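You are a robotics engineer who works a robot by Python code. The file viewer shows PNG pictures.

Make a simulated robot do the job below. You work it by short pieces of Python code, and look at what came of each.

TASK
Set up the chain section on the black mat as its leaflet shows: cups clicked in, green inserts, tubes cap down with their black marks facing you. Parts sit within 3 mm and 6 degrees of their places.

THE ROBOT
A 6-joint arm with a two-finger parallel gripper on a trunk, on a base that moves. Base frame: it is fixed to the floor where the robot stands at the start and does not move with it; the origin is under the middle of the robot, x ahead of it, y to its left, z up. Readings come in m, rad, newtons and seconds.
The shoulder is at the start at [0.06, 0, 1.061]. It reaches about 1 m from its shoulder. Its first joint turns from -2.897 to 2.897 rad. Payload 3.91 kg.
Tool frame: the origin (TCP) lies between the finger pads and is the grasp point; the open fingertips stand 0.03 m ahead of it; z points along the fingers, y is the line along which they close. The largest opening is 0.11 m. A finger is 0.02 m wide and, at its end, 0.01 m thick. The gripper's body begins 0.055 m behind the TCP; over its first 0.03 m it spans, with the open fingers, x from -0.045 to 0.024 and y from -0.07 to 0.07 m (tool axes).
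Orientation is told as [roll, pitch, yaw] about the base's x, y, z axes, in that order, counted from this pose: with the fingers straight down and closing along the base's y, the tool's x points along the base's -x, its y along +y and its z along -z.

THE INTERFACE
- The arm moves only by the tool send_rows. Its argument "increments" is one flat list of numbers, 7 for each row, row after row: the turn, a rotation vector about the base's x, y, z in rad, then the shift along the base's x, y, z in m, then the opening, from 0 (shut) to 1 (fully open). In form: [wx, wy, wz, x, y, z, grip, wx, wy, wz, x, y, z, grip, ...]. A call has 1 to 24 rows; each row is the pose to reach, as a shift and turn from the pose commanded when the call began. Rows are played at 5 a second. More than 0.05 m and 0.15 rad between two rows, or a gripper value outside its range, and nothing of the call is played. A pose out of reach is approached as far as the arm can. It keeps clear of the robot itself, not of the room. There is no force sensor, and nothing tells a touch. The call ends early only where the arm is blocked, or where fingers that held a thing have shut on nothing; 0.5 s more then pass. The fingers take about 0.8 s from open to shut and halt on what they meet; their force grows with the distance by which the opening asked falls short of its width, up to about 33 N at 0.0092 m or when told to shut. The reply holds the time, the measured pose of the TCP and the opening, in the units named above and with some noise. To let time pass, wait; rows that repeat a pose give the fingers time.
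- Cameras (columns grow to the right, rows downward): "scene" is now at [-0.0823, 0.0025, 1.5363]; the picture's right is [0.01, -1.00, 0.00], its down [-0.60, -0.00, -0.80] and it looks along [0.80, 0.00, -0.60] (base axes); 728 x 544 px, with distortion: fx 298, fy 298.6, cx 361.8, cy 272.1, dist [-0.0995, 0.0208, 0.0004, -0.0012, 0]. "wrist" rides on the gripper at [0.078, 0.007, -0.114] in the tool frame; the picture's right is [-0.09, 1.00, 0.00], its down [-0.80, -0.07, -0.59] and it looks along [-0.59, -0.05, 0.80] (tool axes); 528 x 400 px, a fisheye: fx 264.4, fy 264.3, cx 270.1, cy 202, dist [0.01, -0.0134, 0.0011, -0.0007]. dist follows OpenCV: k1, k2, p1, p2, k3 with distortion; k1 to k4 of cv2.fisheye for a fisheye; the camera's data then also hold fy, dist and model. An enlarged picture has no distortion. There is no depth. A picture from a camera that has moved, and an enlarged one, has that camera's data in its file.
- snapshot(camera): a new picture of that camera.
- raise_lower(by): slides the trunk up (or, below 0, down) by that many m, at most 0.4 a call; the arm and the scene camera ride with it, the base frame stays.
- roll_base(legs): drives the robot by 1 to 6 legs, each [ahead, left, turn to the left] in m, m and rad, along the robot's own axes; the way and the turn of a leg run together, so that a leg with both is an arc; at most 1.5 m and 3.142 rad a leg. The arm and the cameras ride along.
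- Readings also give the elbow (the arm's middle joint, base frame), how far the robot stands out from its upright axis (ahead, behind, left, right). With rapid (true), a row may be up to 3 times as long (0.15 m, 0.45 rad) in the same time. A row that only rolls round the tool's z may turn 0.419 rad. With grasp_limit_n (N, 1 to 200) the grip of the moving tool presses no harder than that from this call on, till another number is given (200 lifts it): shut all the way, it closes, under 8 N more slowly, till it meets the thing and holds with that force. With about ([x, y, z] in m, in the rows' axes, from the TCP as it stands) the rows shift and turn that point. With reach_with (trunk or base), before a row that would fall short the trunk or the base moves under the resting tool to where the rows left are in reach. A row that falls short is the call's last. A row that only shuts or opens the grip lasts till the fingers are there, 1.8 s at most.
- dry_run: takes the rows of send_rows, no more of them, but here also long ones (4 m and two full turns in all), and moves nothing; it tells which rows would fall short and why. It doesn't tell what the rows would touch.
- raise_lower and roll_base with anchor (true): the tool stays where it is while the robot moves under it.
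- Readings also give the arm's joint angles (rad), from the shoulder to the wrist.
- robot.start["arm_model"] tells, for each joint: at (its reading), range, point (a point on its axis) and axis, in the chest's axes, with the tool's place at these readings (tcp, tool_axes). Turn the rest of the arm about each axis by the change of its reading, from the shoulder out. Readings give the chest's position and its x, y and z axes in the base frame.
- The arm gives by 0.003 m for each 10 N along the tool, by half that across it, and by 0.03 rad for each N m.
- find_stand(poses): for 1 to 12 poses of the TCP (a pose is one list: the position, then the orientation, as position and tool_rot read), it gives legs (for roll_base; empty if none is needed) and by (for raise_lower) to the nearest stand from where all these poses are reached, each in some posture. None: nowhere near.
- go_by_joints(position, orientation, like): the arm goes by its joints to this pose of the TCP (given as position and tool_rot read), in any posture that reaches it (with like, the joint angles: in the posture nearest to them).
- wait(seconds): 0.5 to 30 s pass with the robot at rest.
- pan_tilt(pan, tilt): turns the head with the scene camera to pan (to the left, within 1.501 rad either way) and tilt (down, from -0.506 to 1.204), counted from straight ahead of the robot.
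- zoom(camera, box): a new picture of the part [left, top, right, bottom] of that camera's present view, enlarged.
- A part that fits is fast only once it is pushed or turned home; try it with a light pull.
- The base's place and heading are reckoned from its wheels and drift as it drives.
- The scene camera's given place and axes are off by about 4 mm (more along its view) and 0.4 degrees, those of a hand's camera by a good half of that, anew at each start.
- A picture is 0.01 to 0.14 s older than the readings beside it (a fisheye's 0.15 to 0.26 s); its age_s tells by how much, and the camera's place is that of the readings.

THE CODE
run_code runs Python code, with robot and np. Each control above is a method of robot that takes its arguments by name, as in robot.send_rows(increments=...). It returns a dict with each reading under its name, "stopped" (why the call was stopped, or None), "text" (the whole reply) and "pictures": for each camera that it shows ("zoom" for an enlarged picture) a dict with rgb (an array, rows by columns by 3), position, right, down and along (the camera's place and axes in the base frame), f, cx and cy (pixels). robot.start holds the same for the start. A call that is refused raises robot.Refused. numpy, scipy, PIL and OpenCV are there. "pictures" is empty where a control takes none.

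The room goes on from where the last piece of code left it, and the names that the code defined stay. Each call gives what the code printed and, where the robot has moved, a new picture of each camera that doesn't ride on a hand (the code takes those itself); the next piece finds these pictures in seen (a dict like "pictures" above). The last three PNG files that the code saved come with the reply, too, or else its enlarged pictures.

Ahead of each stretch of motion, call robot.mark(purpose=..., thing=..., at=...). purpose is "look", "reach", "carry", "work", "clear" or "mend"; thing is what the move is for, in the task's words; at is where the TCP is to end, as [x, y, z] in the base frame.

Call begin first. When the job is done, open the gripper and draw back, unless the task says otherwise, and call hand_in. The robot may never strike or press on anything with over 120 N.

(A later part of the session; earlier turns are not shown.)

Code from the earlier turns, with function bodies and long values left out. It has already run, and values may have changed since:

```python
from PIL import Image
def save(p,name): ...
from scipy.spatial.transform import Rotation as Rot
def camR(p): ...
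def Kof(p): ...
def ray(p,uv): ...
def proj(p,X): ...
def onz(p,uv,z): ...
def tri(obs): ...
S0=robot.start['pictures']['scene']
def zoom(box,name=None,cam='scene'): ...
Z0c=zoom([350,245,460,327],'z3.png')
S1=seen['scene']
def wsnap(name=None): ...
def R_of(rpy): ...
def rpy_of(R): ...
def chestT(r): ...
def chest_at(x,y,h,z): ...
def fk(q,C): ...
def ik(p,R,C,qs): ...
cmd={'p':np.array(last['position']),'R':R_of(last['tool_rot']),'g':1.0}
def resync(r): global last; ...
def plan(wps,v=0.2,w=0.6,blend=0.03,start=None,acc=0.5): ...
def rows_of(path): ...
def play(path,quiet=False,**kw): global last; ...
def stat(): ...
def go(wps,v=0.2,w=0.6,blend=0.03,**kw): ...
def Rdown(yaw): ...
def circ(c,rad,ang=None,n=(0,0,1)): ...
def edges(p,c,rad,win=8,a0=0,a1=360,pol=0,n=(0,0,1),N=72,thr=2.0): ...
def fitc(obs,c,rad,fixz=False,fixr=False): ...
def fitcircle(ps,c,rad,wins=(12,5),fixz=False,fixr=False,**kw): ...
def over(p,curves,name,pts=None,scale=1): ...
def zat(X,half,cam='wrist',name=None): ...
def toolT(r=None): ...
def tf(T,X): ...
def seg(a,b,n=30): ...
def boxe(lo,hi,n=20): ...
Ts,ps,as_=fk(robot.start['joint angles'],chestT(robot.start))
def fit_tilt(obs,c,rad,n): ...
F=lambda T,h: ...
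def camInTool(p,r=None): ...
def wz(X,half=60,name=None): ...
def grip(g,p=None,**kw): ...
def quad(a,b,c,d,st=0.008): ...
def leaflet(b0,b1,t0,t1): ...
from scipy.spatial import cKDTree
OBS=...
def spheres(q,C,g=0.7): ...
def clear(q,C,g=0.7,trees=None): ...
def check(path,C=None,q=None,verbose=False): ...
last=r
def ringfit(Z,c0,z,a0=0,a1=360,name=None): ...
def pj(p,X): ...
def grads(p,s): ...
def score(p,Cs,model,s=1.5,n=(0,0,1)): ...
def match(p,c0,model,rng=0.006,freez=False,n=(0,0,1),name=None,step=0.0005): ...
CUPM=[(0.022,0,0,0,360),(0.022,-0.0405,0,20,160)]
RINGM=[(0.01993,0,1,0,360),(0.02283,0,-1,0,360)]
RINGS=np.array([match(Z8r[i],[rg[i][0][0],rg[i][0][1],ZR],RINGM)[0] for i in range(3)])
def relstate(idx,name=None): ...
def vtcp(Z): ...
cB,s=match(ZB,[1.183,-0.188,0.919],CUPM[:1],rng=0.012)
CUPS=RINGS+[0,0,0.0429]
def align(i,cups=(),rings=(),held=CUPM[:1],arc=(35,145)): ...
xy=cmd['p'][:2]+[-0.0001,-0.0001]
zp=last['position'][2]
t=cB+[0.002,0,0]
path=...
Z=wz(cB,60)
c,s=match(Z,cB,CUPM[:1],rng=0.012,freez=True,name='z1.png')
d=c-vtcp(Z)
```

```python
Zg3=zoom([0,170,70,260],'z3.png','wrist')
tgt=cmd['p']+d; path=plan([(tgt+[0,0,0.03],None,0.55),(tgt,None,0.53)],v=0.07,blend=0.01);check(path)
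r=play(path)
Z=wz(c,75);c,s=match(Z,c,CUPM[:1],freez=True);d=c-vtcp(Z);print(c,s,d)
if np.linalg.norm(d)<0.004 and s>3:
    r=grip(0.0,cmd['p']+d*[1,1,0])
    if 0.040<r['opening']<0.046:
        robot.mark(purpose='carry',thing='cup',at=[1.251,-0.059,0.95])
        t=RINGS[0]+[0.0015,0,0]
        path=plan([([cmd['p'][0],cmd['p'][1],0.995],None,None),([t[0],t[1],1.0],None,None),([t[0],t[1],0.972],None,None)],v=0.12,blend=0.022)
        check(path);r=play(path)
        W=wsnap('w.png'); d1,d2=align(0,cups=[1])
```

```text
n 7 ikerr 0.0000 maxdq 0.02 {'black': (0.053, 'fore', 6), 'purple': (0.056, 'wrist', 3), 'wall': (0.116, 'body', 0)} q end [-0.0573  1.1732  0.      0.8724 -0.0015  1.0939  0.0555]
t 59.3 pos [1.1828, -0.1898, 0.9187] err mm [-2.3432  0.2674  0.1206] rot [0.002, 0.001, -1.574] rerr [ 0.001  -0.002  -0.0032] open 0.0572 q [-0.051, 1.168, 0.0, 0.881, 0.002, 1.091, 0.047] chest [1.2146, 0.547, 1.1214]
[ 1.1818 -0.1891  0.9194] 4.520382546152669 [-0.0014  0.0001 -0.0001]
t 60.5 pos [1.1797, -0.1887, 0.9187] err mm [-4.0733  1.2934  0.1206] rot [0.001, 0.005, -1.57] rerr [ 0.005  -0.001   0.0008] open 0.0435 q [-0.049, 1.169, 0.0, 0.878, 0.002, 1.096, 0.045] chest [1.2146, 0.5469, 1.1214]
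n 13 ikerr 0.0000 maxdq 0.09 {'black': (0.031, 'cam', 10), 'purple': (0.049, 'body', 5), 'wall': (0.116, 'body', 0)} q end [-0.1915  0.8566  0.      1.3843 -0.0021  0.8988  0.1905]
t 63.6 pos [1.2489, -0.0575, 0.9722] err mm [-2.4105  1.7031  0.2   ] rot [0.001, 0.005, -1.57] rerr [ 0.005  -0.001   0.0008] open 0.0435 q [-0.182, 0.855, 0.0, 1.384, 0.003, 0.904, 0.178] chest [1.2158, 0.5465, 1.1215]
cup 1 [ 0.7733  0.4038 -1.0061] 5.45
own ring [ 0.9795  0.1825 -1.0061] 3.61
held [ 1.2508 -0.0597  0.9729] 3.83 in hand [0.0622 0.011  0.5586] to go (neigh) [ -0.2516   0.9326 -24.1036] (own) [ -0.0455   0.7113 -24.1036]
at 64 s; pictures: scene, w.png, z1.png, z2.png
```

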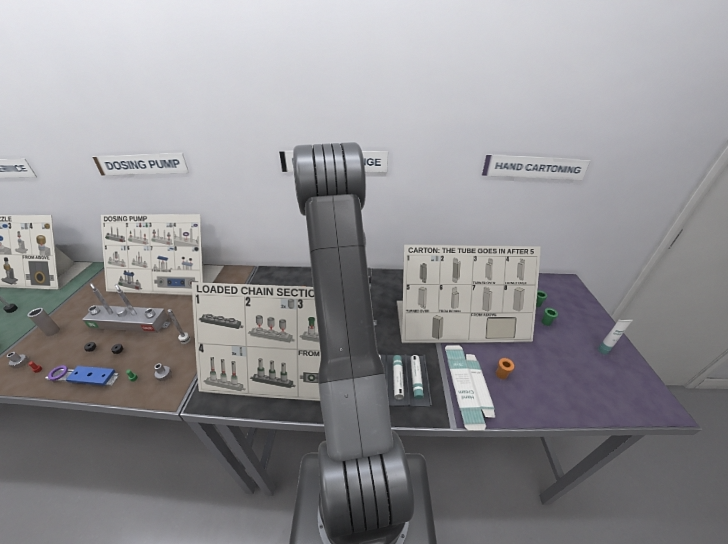

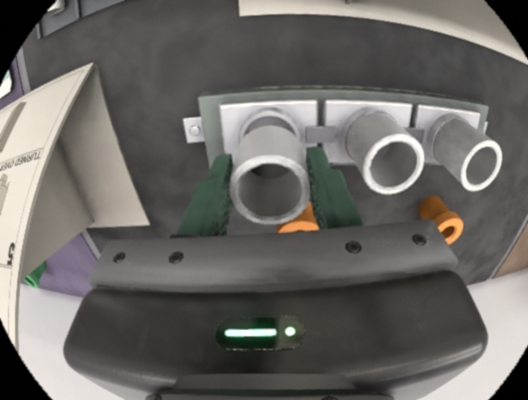

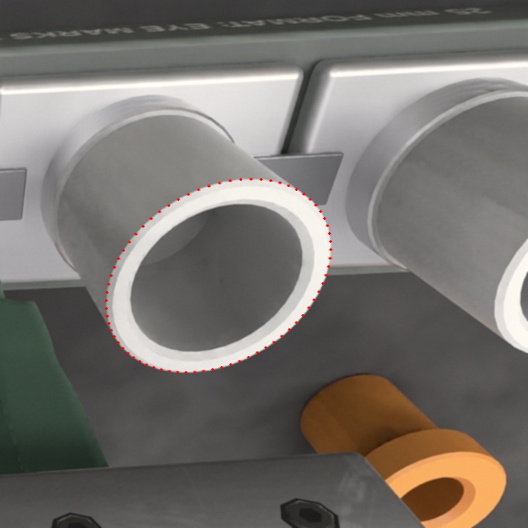

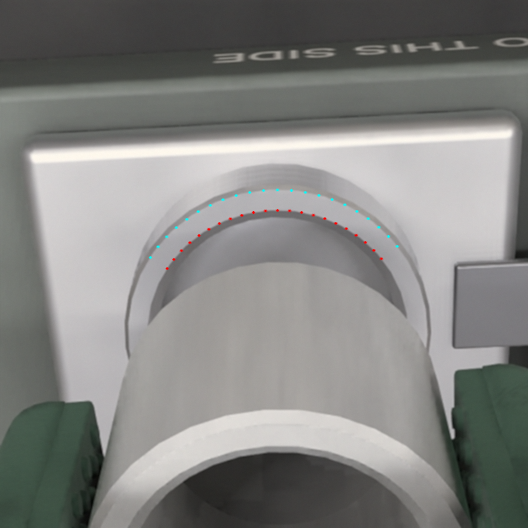

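```python
W11=W;R11=last
robot.mark(purpose='work',thing='cup',at=[1.251,-0.058,0.949])
xy=cmd['p'][:2]+[-0.0002,0.0010]
r=go([([*xy,0.964],None,None),([*xy,0.9405],None,None)],v=0.022,blend=0.003)
zp=last['position'][2]
def cupref(k):
    Z=wz(CUPS[k],70); c,s=match(Z,CUPS[k],CUPM[:1],freez=True); print('neighbour cup - cam',c-Z['position'],'neigh - vtcp',c-vtcp(Z),round(s,2))
cupref(1);wz(cmd['p']-[0,0,0.01],75,'z1.png')
if zp<0.952:
    r=go([([*xy,0.9513],None,None)],v=0.02); cupref(1)
```

```text
t 65.6 pos [1.2493, -0.0573, 0.9488] err mm [-1.8105  0.9031  8.3   ] rot [0.003, -0.001, -1.571] rerr [-0.001  -0.003  -0.0002] open 0.0435 q [-0.183, 0.897, 0.0, 1.393, 0.002, 0.852, 0.18] chest [1.2146, 0.5471, 1.1214]
neighbour cup - cam [ 0.0731 -0.0814 -0.1141] neigh - vtcp [ 0.0798 -0.0031  0.0008] 5.38
t 67.0 pos [1.2493, -0.0573, 0.9488] err mm [-1.8105  0.9031 -2.5   ] rot [0.003, 0.001, -1.572] rerr [ 0.001  -0.003  -0.0012] open 0.0435 q [-0.183, 0.89, 0.0, 1.401, 0.002, 0.848, 0.18] chest [1.2153, 0.5455, 1.1211]
neighbour cup - cam [ 0.0731 -0.0813 -0.1141] neigh - vtcp [ 0.0798 -0.003   0.0008] 5.51
at 67 s; pictures: scene, z1.png
```

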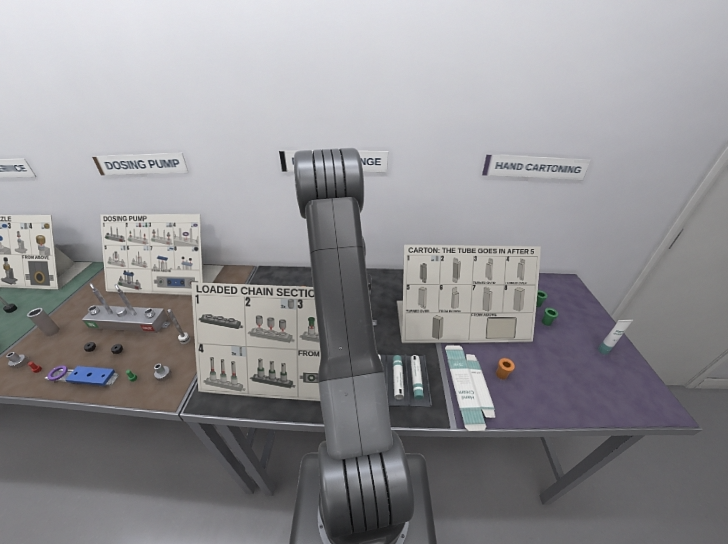

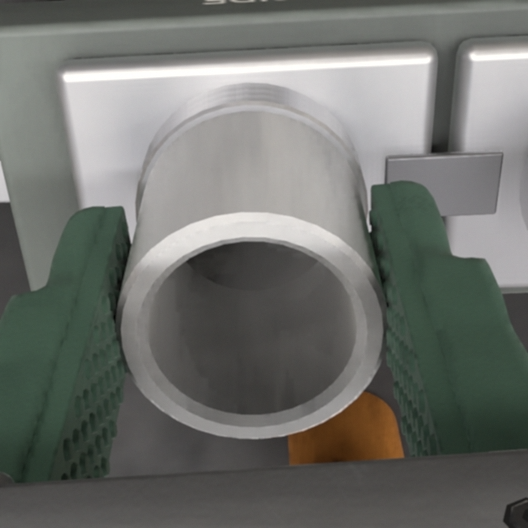

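```python
import time
INS=np.array([[0.587,-0.052,0.917],[0.581,-0.143,0.917],[0.798,-0.24,0.917]])
print('I3 from wrist',onz(W11,(30,281),0.917))
def Rt(yaw,tilt): return Rdown(yaw)@Rot.from_euler('y',tilt).as_matrix()
def seed(p,yaw,C):
    l=np.linalg.inv(C)@np.r_[p,1];q1=-np.arctan2(l[1],l[0]-0.06);h=np.arctan2(C[1,0],C[0,0])
    return [q1,1.0,0,1.1,0,1,((-(yaw-h)-q1)+np.pi)%(2*np.pi)-np.pi]
def ev(p,yaw,tilt,C,g=0.55):
    q,e=ik(np.array(p),Rt(yaw,tilt),C,seed(p,yaw,C));o=clear(q,C,g);k=min(o,key=lambda k:o[k][0])
    return (-1,'reach',q) if e>0.001 else (o[k][0],k+':'+o[k][1],q)
t0=time.time()
for bx in (0.7,0.8,0.9,0.95,1.0,1.05):
    C=chest_at(bx,0.546,-np.pi/2,1.121)
    print(bx,[ev(p+[0,0,0.02],-np.pi/2,0,C)[:2] for p in INS[:2]],[ev(p+[0,0,0.02],-2.3,0,C)[:2] for p in INS[:2]],[ev(p+[0,0,0.02],-0.8,0,C)[:2] for p in INS[:2]],[ev(p+[0,0,0.032],-np.pi/2,0,C)[:2] for p in CUPS])
print(time.time()-t0)
for b in [(0.08,0.0,0),(0.08,0.0,-0.3),(0.08,0.1,-0.3),(0.08,0.2,-0.5),(0.10,0.4,-0.7),(0.3,0.56,-1.0),(0.5,0.56,-1.4)]:
    C=chest_at(*b,1.121)
    print(b,[(y,t,)+ev(INS[2]+[0,0,0.02],y,t,C)[:2] for y,t in [(-np.pi/2,0),(0,0),(-np.pi/2,0.2),(-np.pi/2,-0.2),(0,.4),(0,-.4)]])
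```

```text
I3 from wrist [ 0.8145 -0.2383  0.917 ]
0.7 [(0.01, 'purple:body'), (-0.013, 'purple:wrist')] [(0.015, 'purple:wrist'), (-0.013, 'purple:wrist')] [(0.009, 'purple:body'), (-0.013, 'purple:wrist')] [(0.022, 'black:foreoff'), (-1, 'reach'), (-1, 'reach')]
0.8 [(0.005, 'purple:wrist'), (-0.008, 'purple:foreoff')] [(0.005, 'purple:wrist'), (-0.008, 'purple:foreoff')] [(0.005, 'purple:wrist'), (-0.008, 'purple:foreoff')] [(0.032, 'black:cam'), (0.024, 'black:fore'), (-1, 'reach')]
0.9 [(-0.003, 'purple:wrist'), (-0.01, 'purple:foreoff')] [(-0.003, 'purple:wrist'), (-0.01, 'purple:foreoff')] [(-0.003, 'purple:wrist'), (-0.01, 'purple:foreoff')] [(0.032, 'black:cam'), (0.031, 'black:cam'), (0.031, 'black:foreoff')]
0.95 [(-0.006, 'purple:wrist'), (-0.013, 'purple:foreoff')] [(-0.006, 'purple:wrist'), (-0.013, 'purple:foreoff')] [(-0.006, 'purple:wrist'), (-0.013, 'purple:foreoff')] [(0.032, 'black:cam'), (0.031, 'black:cam'), (0.031, 'black:cam')]
1.0 [(-0.008, 'purple:wrist'), (-0.016, 'purple:foreoff')] [(-0.008, 'purple:wrist'), (-0.016, 'purple:foreoff')] [(-0.008, 'purple:wrist'), (-0.016, 'purple:foreoff')] [(0.032, 'black:cam'), (0.031, 'black:cam'), (0.031, 'black:cam')]
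1.05 [(-0.009, 'purple:wrist'), (-0.026, 'purple:foreoff')] [(-0.009, 'purple:wrist'), (-0.026, 'purple:foreoff')] [(-0.009, 'purple:wrist'), (-0.026, 'purple:foreoff')] [(0.032, 'black:cam'), (0.031, 'black:cam'), (0.031, 'black:cam')]
0.43912529945373535
(0.08, 0.0, 0) [(-1.5707963267948966, 0, -0.001, 'purple:wrist'), (0, 0, -0.001, 'purple:wrist'), (-1.5707963267948966, 0.2, 0.002, 'wall:wrist'), (-1.5707963267948966, -0.2, -0.039, 'purple:wrist'), (0, 0.4, -0.033, 'purple:fore'), (0, -0.4, 0.003, 'purple:wrist')]
(0.08, 0.0, -0.3) [(-1.5707963267948966, 0, -0.001, 'purple:wrist'), (0, 0, -0.001, 'purple:wrist'), (-1.5707963267948966, 0.2, 0.002, 'wall:wrist'), (-1.5707963267948966, -0.2, -0.038, 'purple:wrist'), (0, 0.4, -0.029, 'purple:fore'), (0, -0.4, 0.002, 'purple:wrist')]
(0.08, 0.1, -0.3) [(-1.5707963267948966, 0, 0.0, 'purple:foreoff'), (0, 0, 0.0, 'purple:foreoff'), (-1.5707963267948966, 0.2, 0.003, 'wall:wrist'), (-1.5707963267948966, -0.2, -0.037, 'purple:wrist'), (0, 0.4, -1, 'reach'), (0, -0.4, 0.008, 'purple:wrist')]
(0.08, 0.2, -0.5) [(-1.5707963267948966, 0, -0.023, 'purple:fore'), (0, 0, -0.023, 'purple:fore'), (-1.5707963267948966, 0.2, -1, 'reach'), (-1.5707963267948966, -0.2, -0.036, 'purple:foreoff'), (0, 0.4, -1, 'reach'), (0, -0.4, 0.003, 'purple:foreoff')]
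(0.1, 0.4, -0.7) [(-1.5707963267948966, 0, -1, 'reach'), (0, 0, -1, 'reach'), (-1.5707963267948966, 0.2, -1, 'reach'), (-1.5707963267948966, -0.2, -1, 'reach'), (0, 0.4, -1, 'reach'), (0, -0.4, -1, 'reach')]
(0.3, 0.56, -1.0) [(-1.5707963267948966, 0, -1, 'reach'), (0, 0, -1, 'reach'), (-1.5707963267948966, 0.2, -1, 'reach'), (-1.5707963267948966, -0.2, -1, 'reach'), (0, 0.4, -1, 'reach'), (0, -0.4, -1, 'reach')]
(0.5, 0.56, -1.4) [(-1.5707963267948966, 0, -1, 'reach'), (0, 0, -1, 'reach'), (-1.5707963267948966, 0.2, -1, 'reach'), (-1.5707963267948966, -0.2, -0.031, 'purple:foreoff'), (0, 0.4, -1, 'reach'), (0, -0.4, -0.028, 'purple:fore')]
at 67 s; pictures: none, as the robot has not moved
```

```python
A=dict(S0);A['rgb']=np.clip(((np.asarray(S0['rgb'],float)+np.asarray(S1['rgb'],float))/2/255)**0.7*300,0,255)
def cropsave(name,box,sc): Image.open(name).crop(tuple(b*sc for b in box)).save(name)
over(A,[],'z1.png',scale=5);cropsave('z1.png',(0,210,200,385),5)
J6=ps[5];L=as_[5];fa=as_[4]
over(A,[circ(J6+0.04*L,0.04,n=L),circ(J6-0.04*L,0.04,n=L),circ(J6+0.1*L,0.035,n=L),circ(J6-0.1*fa,0.04,n=fa),circ(ps[4],0.045,n=fa),seg(ps[4],J6)],'z2.png',scale=5);cropsave('z2.png',(0,210,200,385),5)
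Zq=zoom([300,140,420,230],'z3.png')
```

```text
at 67 s; pictures: z1.png, z2.png, z3.png
```

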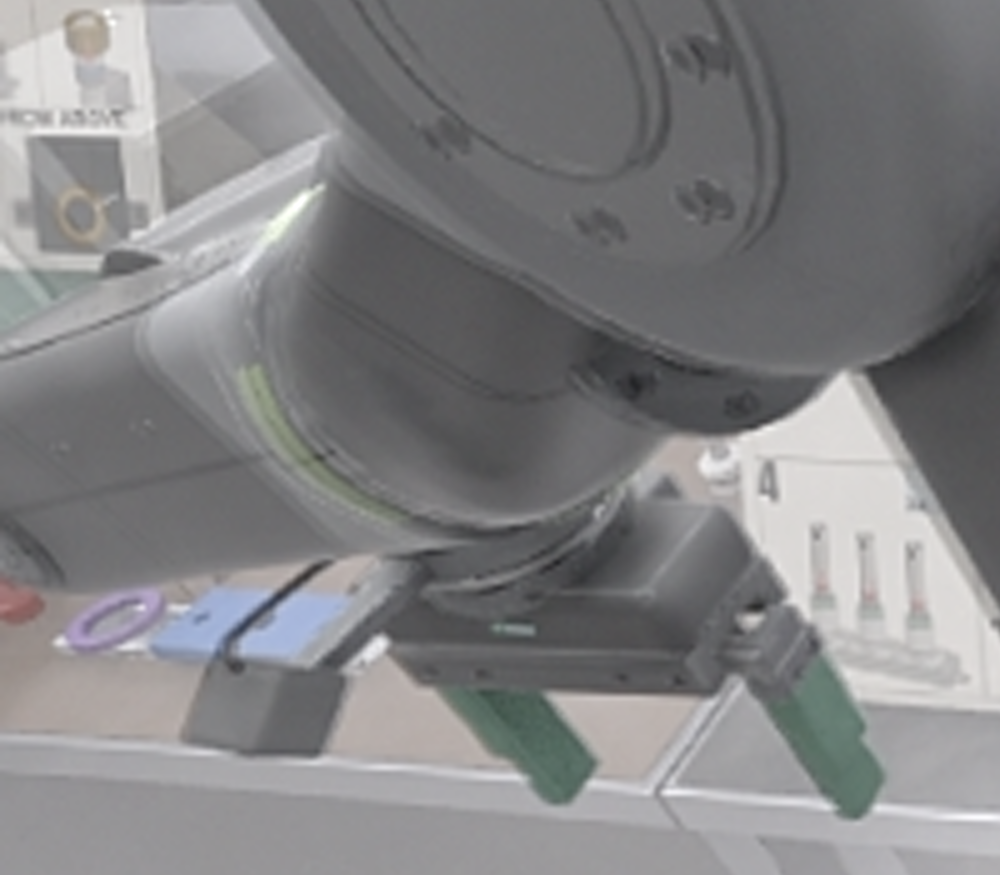

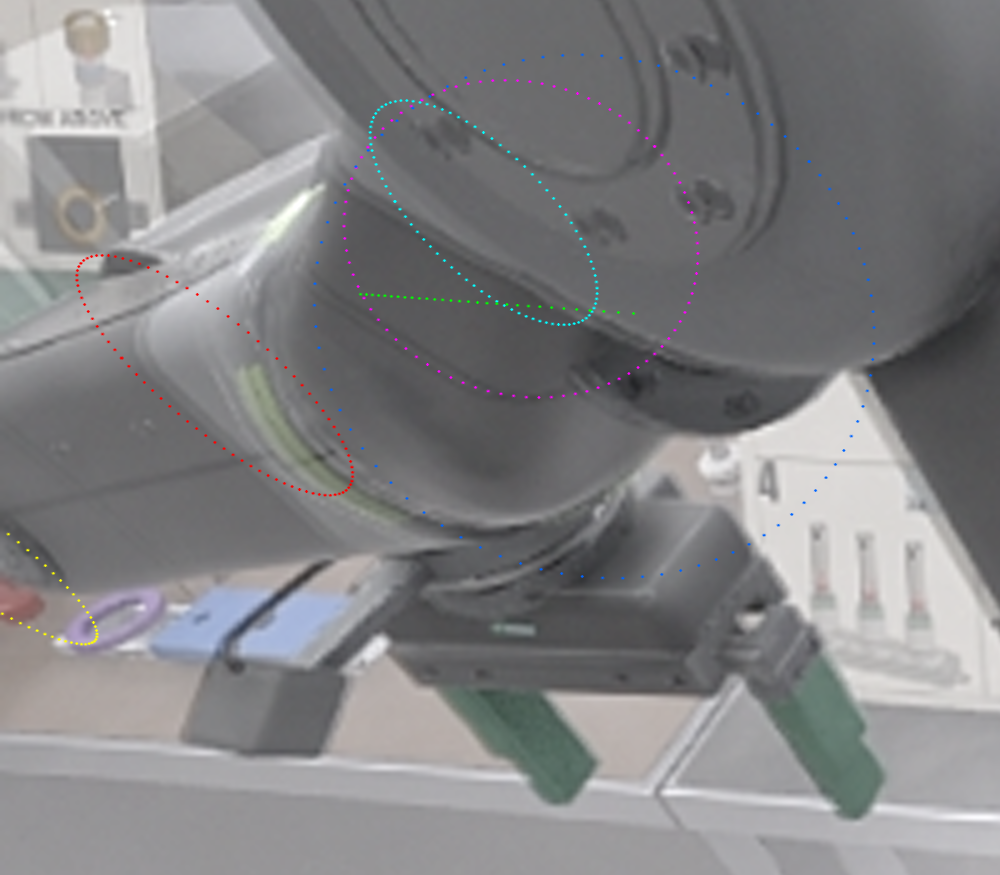

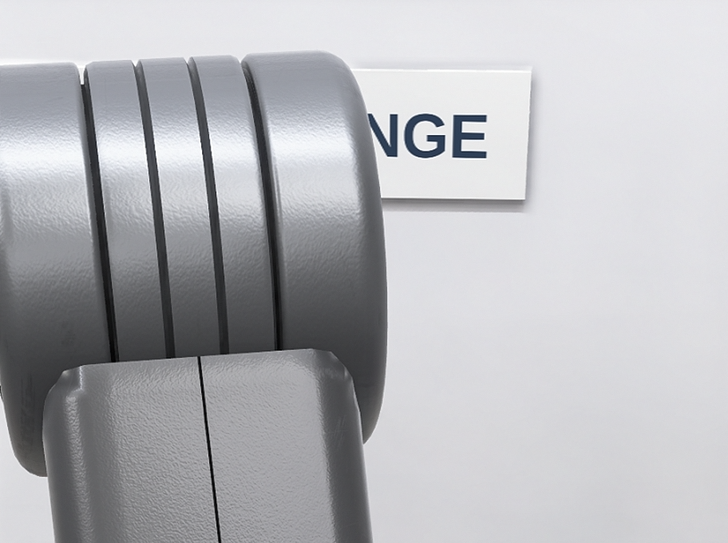

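```python
Sx=robot.snapshot(camera='scene')['pictures']['scene']
T,pp,aa=fk([-0.45,0.951,0,1.262,0,0.927,0.45],chestT(last))
print([proj(Sx,pp[5]+l*aa[5]) for l in (0.09,0.10,0.11,0.12)],[proj(Sx,pp[5]+l*aa[5]-0.06*aa[4]) for l in (0.09,0.10,0.11)])
def spheres(q,C,g=0.7):
    T,pts,ax=fk(q,C);S=[]
    def cap(a,b,r,nm,n=6):
        for p in np.linspace(a,b,n):S.append((p,r,nm))
    def rim(c,n,r,nm):
        for p in circ(c,r-0.012,np.arange(12)*np.pi/6,n):S.append((p,0.013,nm))
    h=g*0.055
    for s in(-1,1):
        cap(tf(T,[0,s*(h+.005),0.022]),tf(T,[0,s*(h+.007),-0.05]),0.012,'finger')
    for x in(-0.028,0.007):
        for z in (-0.07,-0.088): cap(tf(T,[x,-.052,z]),tf(T,[x,.052,z]),0.021,'body',8)
    cap(tf(T,[0.085,0.007,-0.124]),tf(T,[0.085,0.007,-0.124]),0.023,'cam',1)
    cap(tf(T,[0.04,0.005,-0.125]),tf(T,[0.08,0.007,-0.135]),0.016,'cam',3)
    cap(tf(T,[0,0,-0.125]),pts[5],0.042,'flange')
    L=ax[5];fa=ax[4]
    cap(pts[5],pts[5]+0.07*L,0.042,'wrist'); rim(pts[5]-0.031*L,L,0.041,'wristR'); rim(pts[5]+0.099*L,L,0.04,'wristL')
    cap(pts[5]+0.07*L,pts[5]+0.065*L-0.08*fa,0.042,'foreoff',5);cap(pts[5]+0.065*L-0.08*fa,pts[5]+0.01*L-0.19*fa,0.043,'foreoff',6)
    cap(pts[5]-0.12*fa,pts[4],0.046,'fore',8); cap(pts[4],pts[3],0.06,'fore')
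    cap(pts[3],pts[1],0.065,'upper',12)
    return S
OBS['tube75']=quad([0.45,0.06,0.87],[0.49,0.08,0.87],[0.49,0.07,1.01],[0.44,0.07,1.01]);print('75ml tube',onz(S1,(551,315),0.868),tri([(S0,(337,349)),(S1,(551,315))]),onz(S1,(566,284),1.0))
TREES={k:cKDTree(v) for k,v in OBS.items()}
def gpos(top,R):
    # TCP such that the lowest fingertip corner is 10 mm under the collar's top, near the axis
    z=R[:,2];x=R[:,0];sx=-np.sign(x[2]) if abs(x[2])>0.02 else 0
    k=min(1,abs(x[2])/0.6)
    return np.array(top)-[0,0,0.010]-0.03*z-sx*k*0.008*x+[0,0,0.002*k]
def best(top,C,tilts,yaws):
    o=[]
    for t in tilts:
        b=max(((ev(gpos(top,Rt(y,t)),y,t,C)[:2]+(round(np.degrees(y)),)) for y in yaws),key=lambda a:a[0]);o.append((t,)+b)
    return o
YW=np.radians(np.arange(-240,61,20))
for bx in (0.9,0.95,1.0):
    C=chest_at(bx,0.546,-np.pi/2,1.121)
    for nm,p in [('I1',INS[0]),('I2',INS[1]),('c3',CUPS[2]+[0,0,.012]),('c2',CUPS[1]+[0,0,.012])]:
        print(bx,nm,best(p,C,(-0.5,-0.35,-0.2,0.2,0.35,0.5),YW))
for bx in (0.4,0.5,0.6,0.7):
    C=chest_at(bx,0.565,-np.pi/2,1.121); print(bx,'I3',best(INS[2],C,(-0.8,0.6,0.8,1.0,1.2),YW))
for bx in (0.9,1.0,1.1):
    C=chest_at(bx,0.565,-np.pi/2,1.121); print(bx,'c1',best(CUPS[0]+[0,0,.012],C,(-0.8,0.6,0.8,1.0,1.2),YW))
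```

```text
[array([261.2943, 255.767 ]), array([257.5384, 256.6794]), array([253.759 , 257.5988]), array([249.956 , 258.5253])] [array([261.8911, 253.489 ]), array([257.8463, 254.4629]), array([253.7741, 255.4451])]
75ml tube [0.4404 0.0624 0.868 ] (array([0.445 , 0.0713, 0.8737]), [0.0029192701648073985, 0.0029192701648073187]) [0.4472 0.0651 1.    ]
0.9 I1 [(-0.5, 0.075, 'purple:finger', 20), (-0.35, 0.061, 'purple:wristL', 0), (-0.2, 0.035, 'purple:wristL', -20), (0.2, 0.033, 'purple:body', -240), (0.35, 0.044, 'purple:cam', -220), (0.5, 0.062, 'purple:cam', -160)]
0.9 I2 [(-0.5, 0.074, 'purple:body', -20), (-0.35, 0.053, 'purple:foreoff', -20), (-0.2, 0.024, 'purple:foreoff', -20), (0.2, 0.024, 'purple:foreoff', -200), (0.35, 0.053, 'purple:foreoff', -200), (0.5, 0.077, 'purple:cam', -200)]
0.9 c3 [(-0.5, 0.044, 'black:fore', 20), (-0.35, 0.046, 'black:fore', 0), (-0.2, 0.044, 'black:foreoff', 0), (0.2, 0.044, 'black:foreoff', -180), (0.35, 0.047, 'black:fore', -180), (0.5, 0.044, 'black:fore', -160)]
0.9 c2 [(-0.5, 0.075, 'black:foreoff', 20), (-0.35, 0.068, 'black:foreoff', 20), (-0.2, 0.063, 'black:fore', 40), (0.2, 0.063, 'black:fore', -140), (0.35, 0.068, 'black:foreoff', -160), (0.5, 0.075, 'black:foreoff', -160)]
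0.95 I1 [(-0.5, 0.07, 'purple:foreoff', 20), (-0.35, 0.062, 'purple:wristL', 0), (-0.2, 0.035, 'purple:wristL', -20), (0.2, 0.033, 'purple:wristL', -240), (0.35, 0.044, 'purple:cam', -220), (0.5, 0.062, 'purple:cam', -160)]
0.95 I2 [(-0.5, 0.073, 'purple:foreoff', -20), (-0.35, 0.047, 'purple:foreoff', -40), (-0.2, 0.019, 'purple:foreoff', -20), (0.2, 0.019, 'purple:foreoff', -200), (0.35, 0.047, 'purple:foreoff', -220), (0.5, 0.073, 'purple:foreoff', -200)]
0.95 c3 [(-0.5, 0.054, 'black:fore', 20), (-0.35, 0.056, 'black:fore', 20), (-0.2, 0.056, 'black:fore', 20), (0.2, 0.056, 'black:fore', -160), (0.35, 0.056, 'black:fore', -160), (0.5, 0.054, 'black:fore', -160)]
0.95 c2 [(-0.5, 0.079, 'black:fore', 20), (-0.35, 0.073, 'black:fore', 20), (-0.2, 0.071, 'black:fore', 40), (0.2, 0.071, 'black:fore', -140), (0.35, 0.073, 'black:fore', -160), (0.5, 0.079, 'black:fore', -160)]
1.0 I1 [(-0.5, 0.063, 'purple:foreoff', 20), (-0.35, 0.063, 'purple:wristL', 0), (-0.2, 0.035, 'purple:wristL', -20), (0.2, 0.033, 'purple:body', -240), (0.35, 0.044, 'purple:cam', -220), (0.5, 0.062, 'purple:cam', -160)]
1.0 I2 [(-0.5, 0.066, 'purple:foreoff', -20), (-0.35, 0.042, 'purple:foreoff', -40), (-0.2, 0.013, 'purple:foreoff', -40), (0.2, 0.013, 'purple:foreoff', -220), (0.35, 0.042, 'purple:foreoff', -220), (0.5, 0.069, 'purple:body', -220)]
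1.0 c3 [(-0.5, 0.06, 'black:fore', 20), (-0.35, 0.064, 'black:fore', 20), (-0.2, 0.064, 'black:fore', 40), (0.2, 0.064, 'black:fore', -140), (0.35, 0.064, 'black:fore', -160), (0.5, 0.06, 'black:fore', -160)]
1.0 c2 [(-0.5, 0.078, 'black:fore', 20), (-0.35, 0.077, 'black:fore', 40), (-0.2, 0.076, 'black:foreoff', 40), (0.2, 0.076, 'black:foreoff', -140), (0.35, 0.077, 'black:fore', -140), (0.5, 0.078, 'black:fore', -160)]
0.4 I3 [(-0.8, -0.006, 'purple:foreoff', 0), (0.6, -0.025, 'purple:foreoff', -200), (0.8, -0.006, 'purple:foreoff', -180), (1.0, 0.026, 'wall:body', -180), (1.2, 0.035, 'purple:body', -200)]
0.5 I3 [(-0.8, -0.013, 'purple:foreoff', 0), (0.6, -0.014, 'purple:foreoff', -200), (0.8, -0.013, 'purple:foreoff', -180), (1.0, 0.023, 'purple:foreoff', -180), (1.2, 0.034, 'purple:foreoff', -200)]
0.6 I3 [(-0.8, -0.02, 'purple:foreoff', -20), (0.6, -0.007, 'purple:foreoff', -200), (0.8, -0.02, 'purple:foreoff', -200), (1.0, 0.011, 'purple:foreoff', -180), (1.2, 0.027, 'wall:body', -180)]
0.7 I3 [(-0.8, -0.02, 'purple:foreoff', -20), (0.6, -0.005, 'purple:fore', -200), (0.8, -0.02, 'purple:foreoff', -200), (1.0, -0.003, 'purple:foreoff', -180), (1.2, 0.013, 'purple:foreoff', -200)]
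0.9 c1 [(-0.8, 0.042, 'purple:body', -40), (0.6, 0.043, 'black:fore', -100), (0.8, 0.032, 'purple:body', -220), (1.0, 0.022, 'purple:body', -220), (1.2, 0.014, 'purple:body', -220)]
1.0 c1 [(-0.8, 0.042, 'purple:body', -40), (0.6, 0.051, 'purple:wristR', -120), (0.8, 0.032, 'purple:body', -220), (1.0, 0.022, 'purple:body', -220), (1.2, 0.014, 'purple:body', -220)]
1.1 c1 [(-0.8, 0.042, 'purple:body', -40), (0.6, 0.057, 'black:fore', -100), (0.8, 0.032, 'purple:body', -220), (1.0, 0.022, 'purple:body', -220), (1.2, 0.038, 'black:wristR', -240)]
at 67 s; pictures: none, as the robot has not moved
```

```python
print('wall foot',onz(Z0c,[(637,35),(727,290)],0.868),onz(S0,(495,390),0.868))
for b in [(0.05,0.02,0),(0.05,0.02,-0.3),(0.05,0.08,-0.4),(0.05,0.14,-0.5),(0.05,0.06,-1.0),(0.05,0.08,-1.57)]:
    C=chest_at(*b,1.121); print(b,'I3',best(INS[2],C,(-0.6,-0.4,-0.2,0.12,0.2,0.4,0.6),np.radians(np.arange(-200,101,10))))
```

```text
wall foot [[ 0.9577 -0.3462  0.868 ]
 [ 0.7085 -0.3383  0.868 ]] [ 0.3168 -0.3299  0.868 ]
(0.05, 0.02, 0) I3 [(-0.6, 0.018, 'wall:body', 10), (-0.4, 0.021, 'purple:wristL', 10), (-0.2, 0.024, 'wall:body', 30), (0.12, 0.026, 'purple:foreoff', -110), (0.2, 0.016, 'wall:body', -160), (0.4, 0.018, 'wall:body', -170), (0.6, 0.015, 'wall:body', -170)]
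(0.05, 0.02, -0.3) I3 [(-0.6, 0.018, 'wall:body', 10), (-0.4, 0.02, 'purple:wristL', 10), (-0.2, 0.024, 'wall:body', 30), (0.12, 0.027, 'purple:wristL', -110), (0.2, 0.016, 'wall:body', -160), (0.4, 0.018, 'wall:body', -170), (0.6, 0.015, 'wall:body', -170)]
(0.05, 0.08, -0.4) I3 [(-0.6, 0.018, 'wall:body', 10), (-0.4, 0.021, 'wall:body', 10), (-0.2, 0.023, 'purple:foreoff', 30), (0.12, 0.02, 'purple:foreoff', -120), (0.2, 0.016, 'wall:body', -160), (0.4, 0.018, 'wall:body', -170), (0.6, 0.015, 'wall:body', -170)]
(0.05, 0.14, -0.5) I3 [(-0.6, 0.018, 'wall:body', 10), (-0.4, 0.017, 'purple:foreoff', 10), (-0.2, 0.016, 'purple:foreoff', 30), (0.12, 0.012, 'purple:fore', -110), (0.2, 0.013, 'wall:body', -150), (0.4, 0.017, 'purple:foreoff', -170), (0.6, 0.015, 'wall:body', -170)]
(0.05, 0.06, -1.0) I3 [(-0.6, 0.018, 'wall:body', 10), (-0.4, 0.019, 'purple:wristL', 10), (-0.2, 0.024, 'wall:body', 30), (0.12, 0.023, 'purple:foreoff', -110), (0.2, 0.016, 'wall:body', -160), (0.4, 0.018, 'wall:body', -170), (0.6, 0.015, 'wall:body', -170)]
(0.05, 0.08, -1.57) I3 [(-0.6, 0.018, 'wall:body', 10), (-0.4, 0.018, 'purple:wristL', 10), (-0.2, 0.019, 'purple:foreoff', 30), (0.12, 0.015, 'purple:foreoff', -120), (0.2, 0.013, 'purple:foreoff', -160), (0.4, 0.018, 'purple:wristL', -170), (0.6, 0.015, 'wall:body', -170)]
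at 67 s; pictures: none, as the robot has not moved
```

```python
OBS['tube75']=np.concatenate([circ([0.444,0.066,z],0.02,np.arange(8)*np.pi/4) for z in np.arange(0.87,1.02,0.01)])
OBS['table']=quad([0.33,0.33,0.868],[1.7,0.28,0.868],[1.7,-0.37,0.868],[0.32,-0.33,0.868],0.012)
TREES={k:cKDTree(v) for k,v in OBS.items()}
def clear(q,C,g=0.7,trees=None):
    S=spheres(q,C,g);P=np.array([s[0] for s in S]);Rr=np.array([s[1] for s in S]);fi=np.array([s[2]=='finger' for s in S]);o={}
    for k,t in (trees or TREES).items():
        d=t.query(P)[0]-Rr
        if k in('table','chain'): d=np.where(fi,1,d)
        i=np.argmin(d);o[k]=(round(float(d[i]),3),S[i][2])
    return o
YW2=np.radians(np.arange(-225,-165,5))
for cz in (1.121,1.0):
  for b in [(0.3,0.57),(0.4,0.565),(0.5,0.56),(0.58,0.56)]:
    C=chest_at(*b,-np.pi/2,cz); print(cz,b,'I3',best(INS[2],C,(0.9,1.0,1.1,1.2,1.3),YW2))
for bx in (1.05,1.12,1.2,1.3):
    C=chest_at(bx,0.55,-np.pi/2,1.121); print(bx,'c1',best(CUPS[0]+[0,0,.012],C,(0.9,1.0,1.1,1.2,1.3),np.radians(np.arange(-260,-130,5))))
    print(bx,'c2',best(CUPS[1]+[0,0,.012],C,(0.9,1.0,1.1,1.2,1.3),np.radians(np.arange(-240,-160,5))))
```

```text
1.121 (0.3, 0.57) I3 [(0.9, 0.001, 'purple:foreoff', -190), (1.0, 0.02, 'purple:foreoff', -190), (1.1, 0.04, 'purple:foreoff', -190), (1.2, 0.037, 'purple:body', -190), (1.3, 0.027, 'purple:body', -190)]
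1.121 (0.4, 0.565) I3 [(0.9, 0.011, 'purple:foreoff', -180), (1.0, 0.026, 'wall:body', -180), (1.1, 0.035, 'purple:foreoff', -190), (1.2, 0.037, 'purple:body', -190), (1.3, 0.027, 'purple:body', -190)]
1.121 (0.5, 0.56) I3 [(0.9, 0.012, 'purple:foreoff', -175), (1.0, 0.023, 'purple:foreoff', -180), (1.1, 0.035, 'purple:foreoff', -185), (1.2, 0.037, 'purple:body', -190), (1.3, 0.027, 'purple:body', -190)]
1.121 (0.58, 0.56) I3 [(0.9, 0.006, 'purple:fore', -170), (1.0, 0.017, 'wall:body', -175), (1.1, 0.026, 'purple:foreoff', -185), (1.2, 0.036, 'purple:foreoff', -190), (1.3, 0.027, 'purple:body', -190)]
1.0 (0.3, 0.57) I3 [(0.9, 0.002, 'purple:foreoff', -190), (1.0, 0.02, 'purple:foreoff', -190), (1.1, 0.027, 'purple:foreoff', -195), (1.2, 0.033, 'purple:wristL', -200), (1.3, 0.026, 'purple:body', -205)]
1.0 (0.4, 0.565) I3 [(0.9, 0.012, 'purple:foreoff', -180), (1.0, 0.026, 'wall:body', -180), (1.1, 0.035, 'wall:body', -185), (1.2, 0.037, 'purple:body', -190), (1.3, 0.027, 'purple:body', -190)]
1.0 (0.5, 0.56) I3 [(0.9, 0.013, 'purple:foreoff', -175), (1.0, 0.023, 'purple:foreoff', -180), (1.1, 0.034, 'purple:foreoff', -185), (1.2, 0.037, 'purple:body', -190), (1.3, 0.027, 'purple:body', -190)]
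1.0 (0.58, 0.56) I3 [(0.9, 0.005, 'purple:fore', -170), (1.0, 0.017, 'wall:body', -175), (1.1, 0.026, 'wall:body', -180), (1.2, 0.035, 'wall:body', -185), (1.3, 0.027, 'purple:body', -190)]
1.05 c1 [(0.9, 0.041, 'purple:body', -230), (1.0, 0.037, 'purple:body', -230), (1.1, 0.024, 'purple:body', -225), (1.2, 0.038, 'purple:body', -235), (1.3, 0.025, 'purple:body', -230)]
1.05 c2 [(0.9, 0.063, 'black:fore', -200), (1.0, 0.062, 'black:flange', -205), (1.1, 0.052, 'purple:wristL', -210), (1.2, 0.044, 'purple:wristL', -215), (1.3, 0.036, 'black:wristR', -220)]
1.12 c1 [(0.9, 0.041, 'purple:body', -230), (1.0, 0.042, 'black:wristR', -235), (1.1, 0.033, 'black:wristR', -240), (1.2, 0.038, 'black:wristR', -240), (1.3, 0.034, 'purple:body', -235)]
1.12 c2 [(0.9, 0.056, 'black:fore', -195), (1.0, 0.056, 'black:fore', -200), (1.1, 0.052, 'purple:wristL', -210), (1.2, 0.045, 'black:wristR', -215), (1.3, 0.037, 'black:wristR', -220)]
1.2 c1 [(0.9, 0.041, 'purple:body', -230), (1.0, 0.042, 'black:flange', -235), (1.1, 0.042, 'purple:body', -235), (1.2, 0.038, 'black:wristR', -240), (1.3, 0.043, 'black:wristR', -240)]
1.2 c2 [(0.9, 0.045, 'black:fore', -195), (1.0, 0.046, 'black:fore', -195), (1.1, 0.044, 'black:fore', -205), (1.2, 0.043, 'black:fore', -215), (1.3, 0.037, 'black:wristR', -220)]
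1.3 c1 [(0.9, 0.041, 'purple:body', -230), (1.0, 0.042, 'black:flange', -235), (1.1, 0.042, 'purple:body', -235), (1.2, 0.039, 'black:wristR', -240), (1.3, 0.043, 'black:wristR', -240)]
1.3 c2 [(0.9, 0.033, 'black:fore', -210), (1.0, 0.034, 'black:fore', -190), (1.1, 0.032, 'black:fore', -215), (1.2, 0.032, 'black:fore', -215), (1.3, 0.032, 'black:fore', -215)]
at 67 s; pictures: none, as the robot has not moved
```

```python
robot.mark(purpose='clear',thing='cup',at=[1.25,-0.06,1.03])
r=grip(0.54,quiet=True)
robot.mark(purpose='reach',thing='green insert',at=[0.58,-0.05,0.935])
path=plan([([*cmd['p'][:2],1.02],None,None),([1.225,-0.06,1.13],Rt(np.radians(-100),0),None),([1.19,-0.01,1.21],Rt(np.radians(-120),0.1),None),([1.10,0.06,1.21],Rt(np.radians(-145),0.25),None)],v=0.17,w=0.6,blend=0.03)
check(path); r=play(path)
r=robot.roll_base(legs=[[0,-0.26,0]]); print(r['text']); resync(r)
W=wsnap('w.png')
```

```text
n 15 ikerr 0.0000 maxdq 0.09 {'black': (0.025, 'cam', 2), 'purple': (0.081, 'body', 4), 'wall': (0.244, 'body', 5), 'tube75': (0.602, 'body', 14), 'table': (0.139, 'body', 0)} q end [0.1926 0.4262 0.     1.3232 0.1716 1.5724 0.7497]
t 71.3 pos [1.097, 0.0621, 1.2097] err mm [-3.   2.1 -0.3] rot [0.006, 0.25, -2.532] rerr [-0.0048 -0.0033 -0.0028] open 0.059 q [0.202, 0.429, 0.0, 1.318, 0.175, 1.573, 0.742] chest [1.2151, 0.5469, 1.1206]
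t: 73.5
position: [0.8338, 0.0602, 1.211]
tool_rot: [0.004, 0.25, -2.533]
opening: 0.059
joint angles: [0.204, 0.431, 0.0, 1.316, 0.175, 1.574, 0.742]
elbow: [0.9239, 0.3593, 1.5334]
trunk travel left (down, up): [-0.536, 0.004]
robot x, y, heading: [0.9492, 0.5466, -1.574]
stands out: [0.573, 0.28, 0.28, 0.28]
chest position: [0.952, 0.5461, 1.1213]
chest axes: [[-0.0028, -1.0, -0.0009], [1.0, -0.0028, 0.0005], [-0.0005, -0.0009, 1.0]]
head pan, tilt: [0.007, 0.646]
at 73 s; pictures: scene, w.png
```

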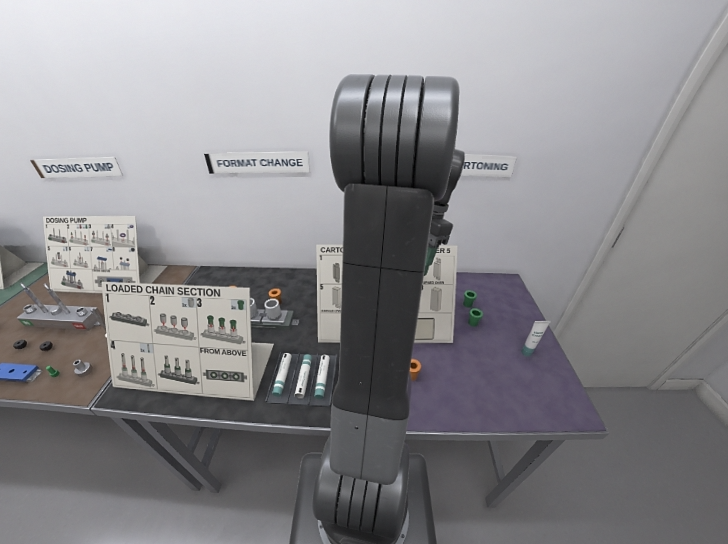

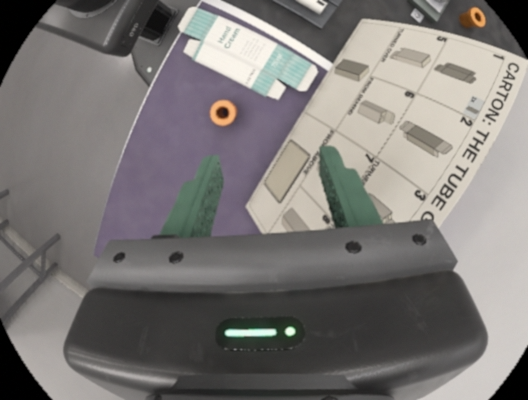

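```python
S5=seen['scene']
Zi=zoom([445,284,505,329],'z1.png'); Zc=zoom([235,285,305,337],'z2.png'); Zt=zoom([258,345,344,409])
print(proj(Zi,INS[:2]),proj(Zc,CUPS))
cs=[]
for p in INS[:2]:
    bst=max(((match(Zi,p,[(rr,0,0,180,360)],rng=0.012,step=0.001),rr) for rr in (0.019,0.0195,0.02,0.0205,0.021)),key=lambda a:a[0][1]);print(bst);cs.append(bst[0][0])
print('cup1',match(Zc,CUPS[0],[(0.022,0,-1,180,360)],rng=0.012,step=0.001),CUPS[0])
over(Zi,[circ(c+[0,0,dz],rr) for c in cs for rr,dz in [(0.02,0),(0.02,-0.012),(0.016,-0.05)]],'z3.png')
print('purple corners',onz(S5,[(457,246),(317,244)],1.13),onz(S5,(453,342),0.87))
```

```text
[[360.1591 341.3946]
 [287.4651 124.4903]] [[ 362.5467  192.7411]
 [ 111.5379  185.5181]
 [-138.3943  178.3782]]
((array([ 0.5829, -0.0516,  0.917 ]), np.float64(3.223128577958163)), 0.021)
((array([ 0.576 , -0.1425,  0.917 ]), np.float64(2.884031796182446)), 0.021)
cup1 (array([ 1.2426, -0.0601,  0.9498]), np.float64(7.061600869616753)) [ 1.2498 -0.0592  0.9498]
purple corners [[ 0.6725 -0.1169  1.13  ]
 [ 1.0887 -0.1255  1.13  ]] [0.6703 0.0286 0.87  ]
at 73 s; pictures: z1.png, z2.png, z3.png
```

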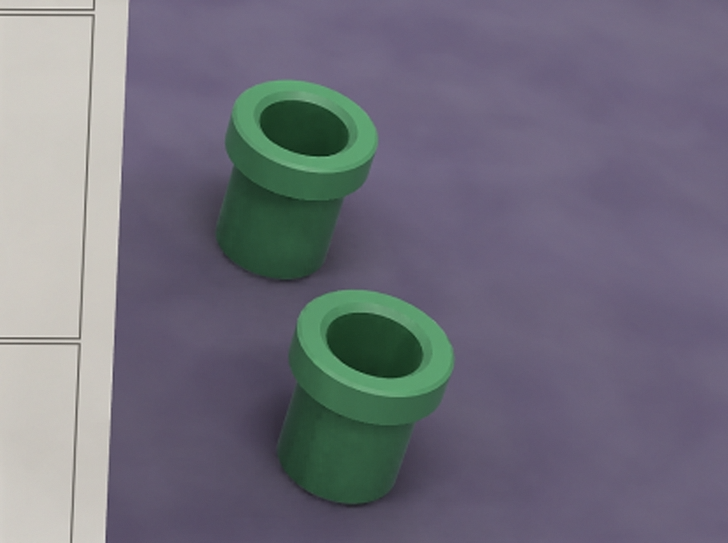

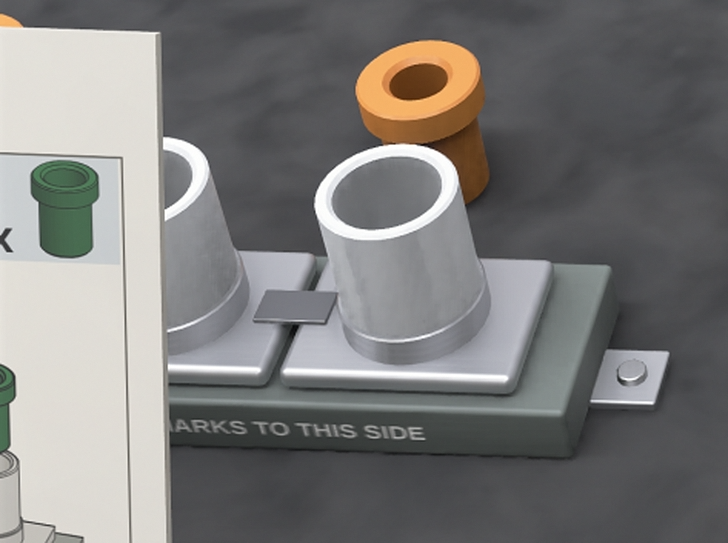

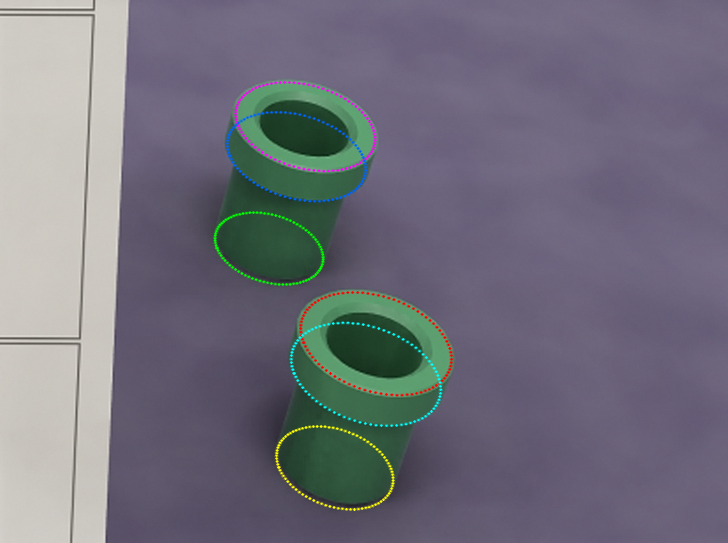

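```python
def gpos(top,R,depth=0.0095):
    z=R[:,2];x=R[:,0];sx=-np.sign(x[2]) if abs(x[2])>0.02 else 0
    tilt=np.arccos(-z[2]);h=z*[1,1,0];h=h/max(np.linalg.norm(h),1e-9)
    back=np.interp(tilt,[0,0.3,0.5,0.785,1.1,1.57],[0.01,0.006,0.0035,0,-0.0045,-0.01])*abs(sx)
    corner=np.array(top)-[0,0,depth]-back*h
    return corner-0.03*z-sx*0.01*x
I1=np.array([0.5855,-0.0516,0.914]);I2=np.array([0.5785,-0.1425,0.914])
Ri=Rt(np.radians(-170),0.5); t=gpos(I1,Ri)
robot.mark(purpose='reach',thing='green insert',at=[float(x) for x in t])
path=plan([([0.60,0.03,1.17],Rt(np.radians(-165),0.45),0.6),(t+[-0.01,0,0.13],Ri,0.6),(t+[0,0,0.03],Ri,0.6)],v=0.17,blend=0.04)
check(path);check(plan([(t,Ri,0.6)],start=path[-1]),q=ik(path[-1][0],Ri,chestT(last),seed(t,np.radians(-170),chestT(last)))[0]);print(robot.dry_run(increments=rows_of(path))['text'])
r=play(path)
W=wsnap('w.png');Zi1=wz(I1,55,'z1.png')
```

```text
n 17 ikerr 0.0000 maxdq 0.10 {'black': (0.376, 'finger', 0), 'purple': (0.07, 'cam', 16), 'wall': (0.168, 'wristL', 15), 'tube75': (0.058, 'body', 16), 'table': (0.125, 'body', 16)} q end [0.6154 1.2561 0.     0.5535 0.3451 1.6936 0.7573]
n 3 ikerr 0.0000 maxdq 0.02 {'black': (0.387, 'upper', 2), 'purple': (0.063, 'cam', 2), 'wall': (0.167, 'wristL', 1), 'tube75': (0.058, 'body', 0), 'table': (0.095, 'body', 2)} q end [0.6154 1.2964 0.     0.5559 0.3436 1.6533 0.7428]
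every row is in reach
t 77.8 pos [0.5761, -0.051, 0.9645] err mm [-0.4314  2.1814 -1.1217] rot [0.002, 0.498, -2.964] rerr [-0.0021  0.0017  0.0021] open 0.0652 q [0.616, 1.253, 0.0, 0.56, 0.344, 1.688, 0.754] chest [0.9509, 0.5461, 1.1216]
at 78 s; pictures: scene, w.png, z1.png
```

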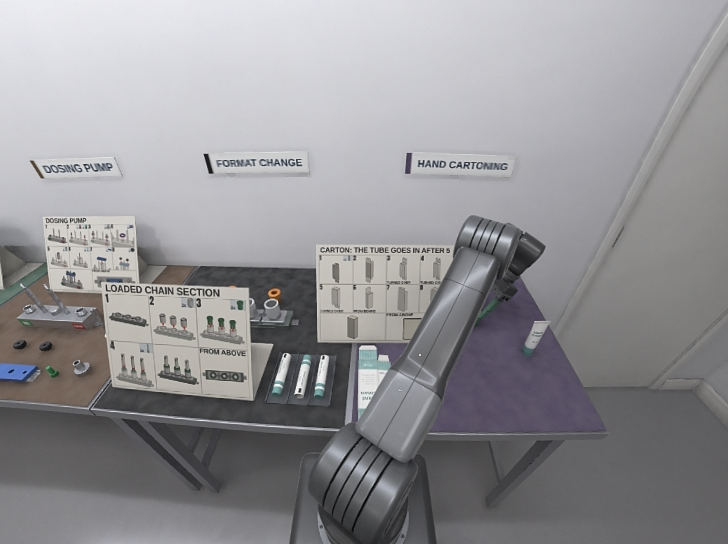

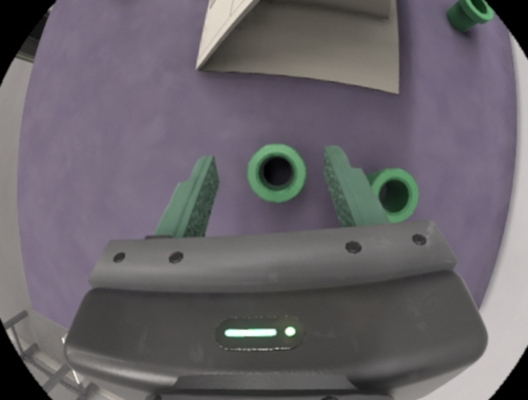

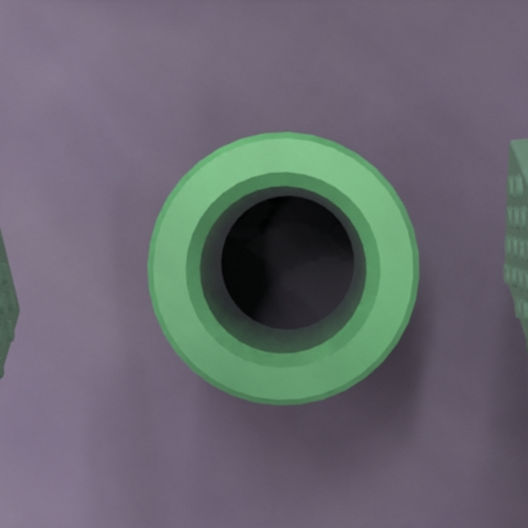

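```python
c0=onz(Zi1,(283.5,268.5),0.913)
for rr in (0.021,0.0149,0.0128,0.0102):
    print(fitcircle([Zi1],c0 if rr>0.011 else onz(Zi1,(287,262),0.913),rr,fixz=True,wins=(7,3),thr=0.5))
print(Zi1['position'],vtcp(Zi1),cmd['p'])
Z=wz(I2,45,'z2.png');print(match(Z,I2,[(0.021,-0.001,0,0,360)],rng=0.008))
Z=wz(INS[2],30,'z3.png');print(match(Z,[0.797,-0.24,0.914],[(0.021,-0.001,0,0,360)],rng=0.012))
print(onz(W,[(197,69),(399,93)],0.868))
```

```text
(array([ 0.586 , -0.0546,  0.913 ]), np.float64(0.021149036197243908), np.float64(0.011152379153235234))
(array([ 0.5859, -0.0545,  0.913 ]), np.float64(0.015141220093357338), np.float64(0.004265262799978652))
(array([ 0.586 , -0.0546,  0.913 ]), np.float64(0.01294741798387312), np.float64(0.0010480565010339074))
(array([ 0.5872, -0.0552,  0.913 ]), np.float64(0.01032014712979197), np.float64(0.001105120309440738))
[ 0.5924 -0.0571  1.1026] [ 0.5774 -0.053   0.9642] [ 0.5765 -0.0532  0.9656]
(array([ 0.5792, -0.1466,  0.914 ]), np.float64(1.8490971706594905))
(array([ 0.7949, -0.2477,  0.914 ]), np.float64(2.925592561919257))
[[ 0.6775  0.0303  0.868 ]
 [ 0.6755 -0.1628  0.868 ]]
at 78 s; pictures: z2.png, z3.png
```

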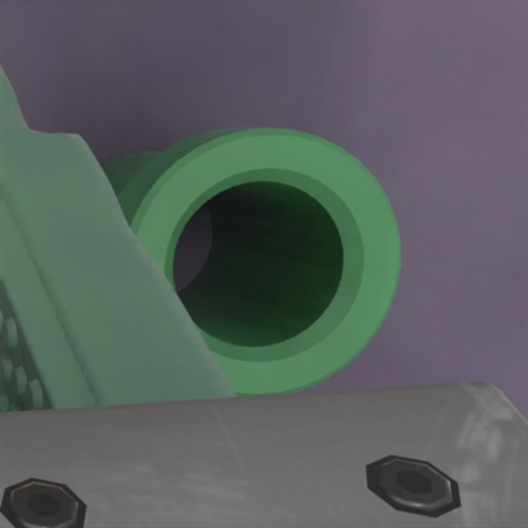

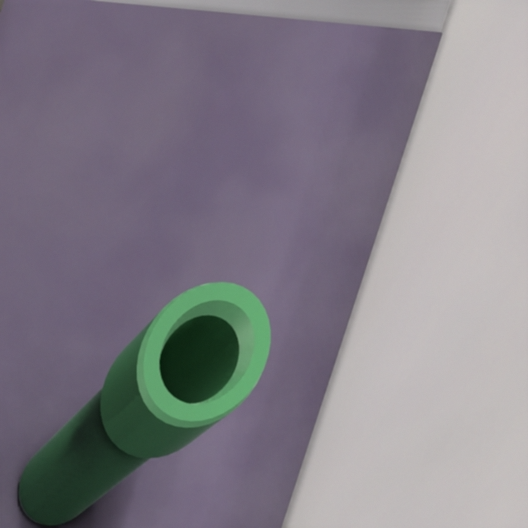

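```python
INSM=[(0.021,-0.001,0,0,360),(0.01493,0,0,0,360),(0.0129,-0.002,0,0,360)]
c,s=match(Zi1,[0.586,-0.0546,0.9155],INSM,rng=0.002,freez=True);d=gpos(c,Ri)-vtcp(Zi1);print(c,s,d)
tgt=cmd['p']+d
r=go([(tgt+[0,0,0.018],None,0.56),(tgt,None,0.52)],v=0.06,blend=0.006)
Z=wz(c,60,'z1.png');c,s=match(Z,c,INSM,rng=0.004,freez=True);d=gpos(c,Ri)-vtcp(Z);print(c,s,d)
if np.linalg.norm(d)<0.004 and s>2:
    r=grip(0.0,cmd['p']+d)
    Z=wz(c,60,'z1.png');c,s=match(Z,c,INSM,rng=0.004,freez=True);print(c,s,gpos(c,Ri)-vtcp(Z))
    print('bottom',match(Z,c-[0,0,.05],[(0.0129,0,0,0,360)],rng=0.0015))
    zat(c,25,'scene','z2.png')
```

```text
[ 0.586  -0.0546  0.9155] 3.1271976852756516 [-0.0004 -0.0032 -0.0272]
t 79.2 pos [0.5761, -0.0562, 0.9372] err mm [-0.0475  0.1467 -1.2644] rot [0.0, 0.501, -2.964] rerr [ 0.0002 -0.001   0.0031] open 0.0581 q [0.613, 1.299, 0.0, 0.543, 0.344, 1.663, 0.747] chest [0.9509, 0.546, 1.1216]
[ 0.5851 -0.054   0.9139] 2.9733205464509944 [-0.0012  0.0006 -0.0012]
t 80.4 pos [0.5747, -0.0546, 0.9371] err mm [-0.2344  1.1956 -0.1679] rot [-0.004, 0.504, -2.966] rerr [ 0.0041 -0.0033  0.003 ] open 0.0408 q [0.616, 1.304, 0.0, 0.534, 0.344, 1.672, 0.745] chest [0.9509, 0.5461, 1.1216]
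[ 0.5851 -0.0523  0.9149] 2.7423431085703265 [ 0.0007  0.0002 -0.0003]
bottom (array([ 0.5851, -0.052 ,  0.8649]), np.float64(2.856750834668474))
at 80 s; pictures: scene, z1.png, z2.png
```

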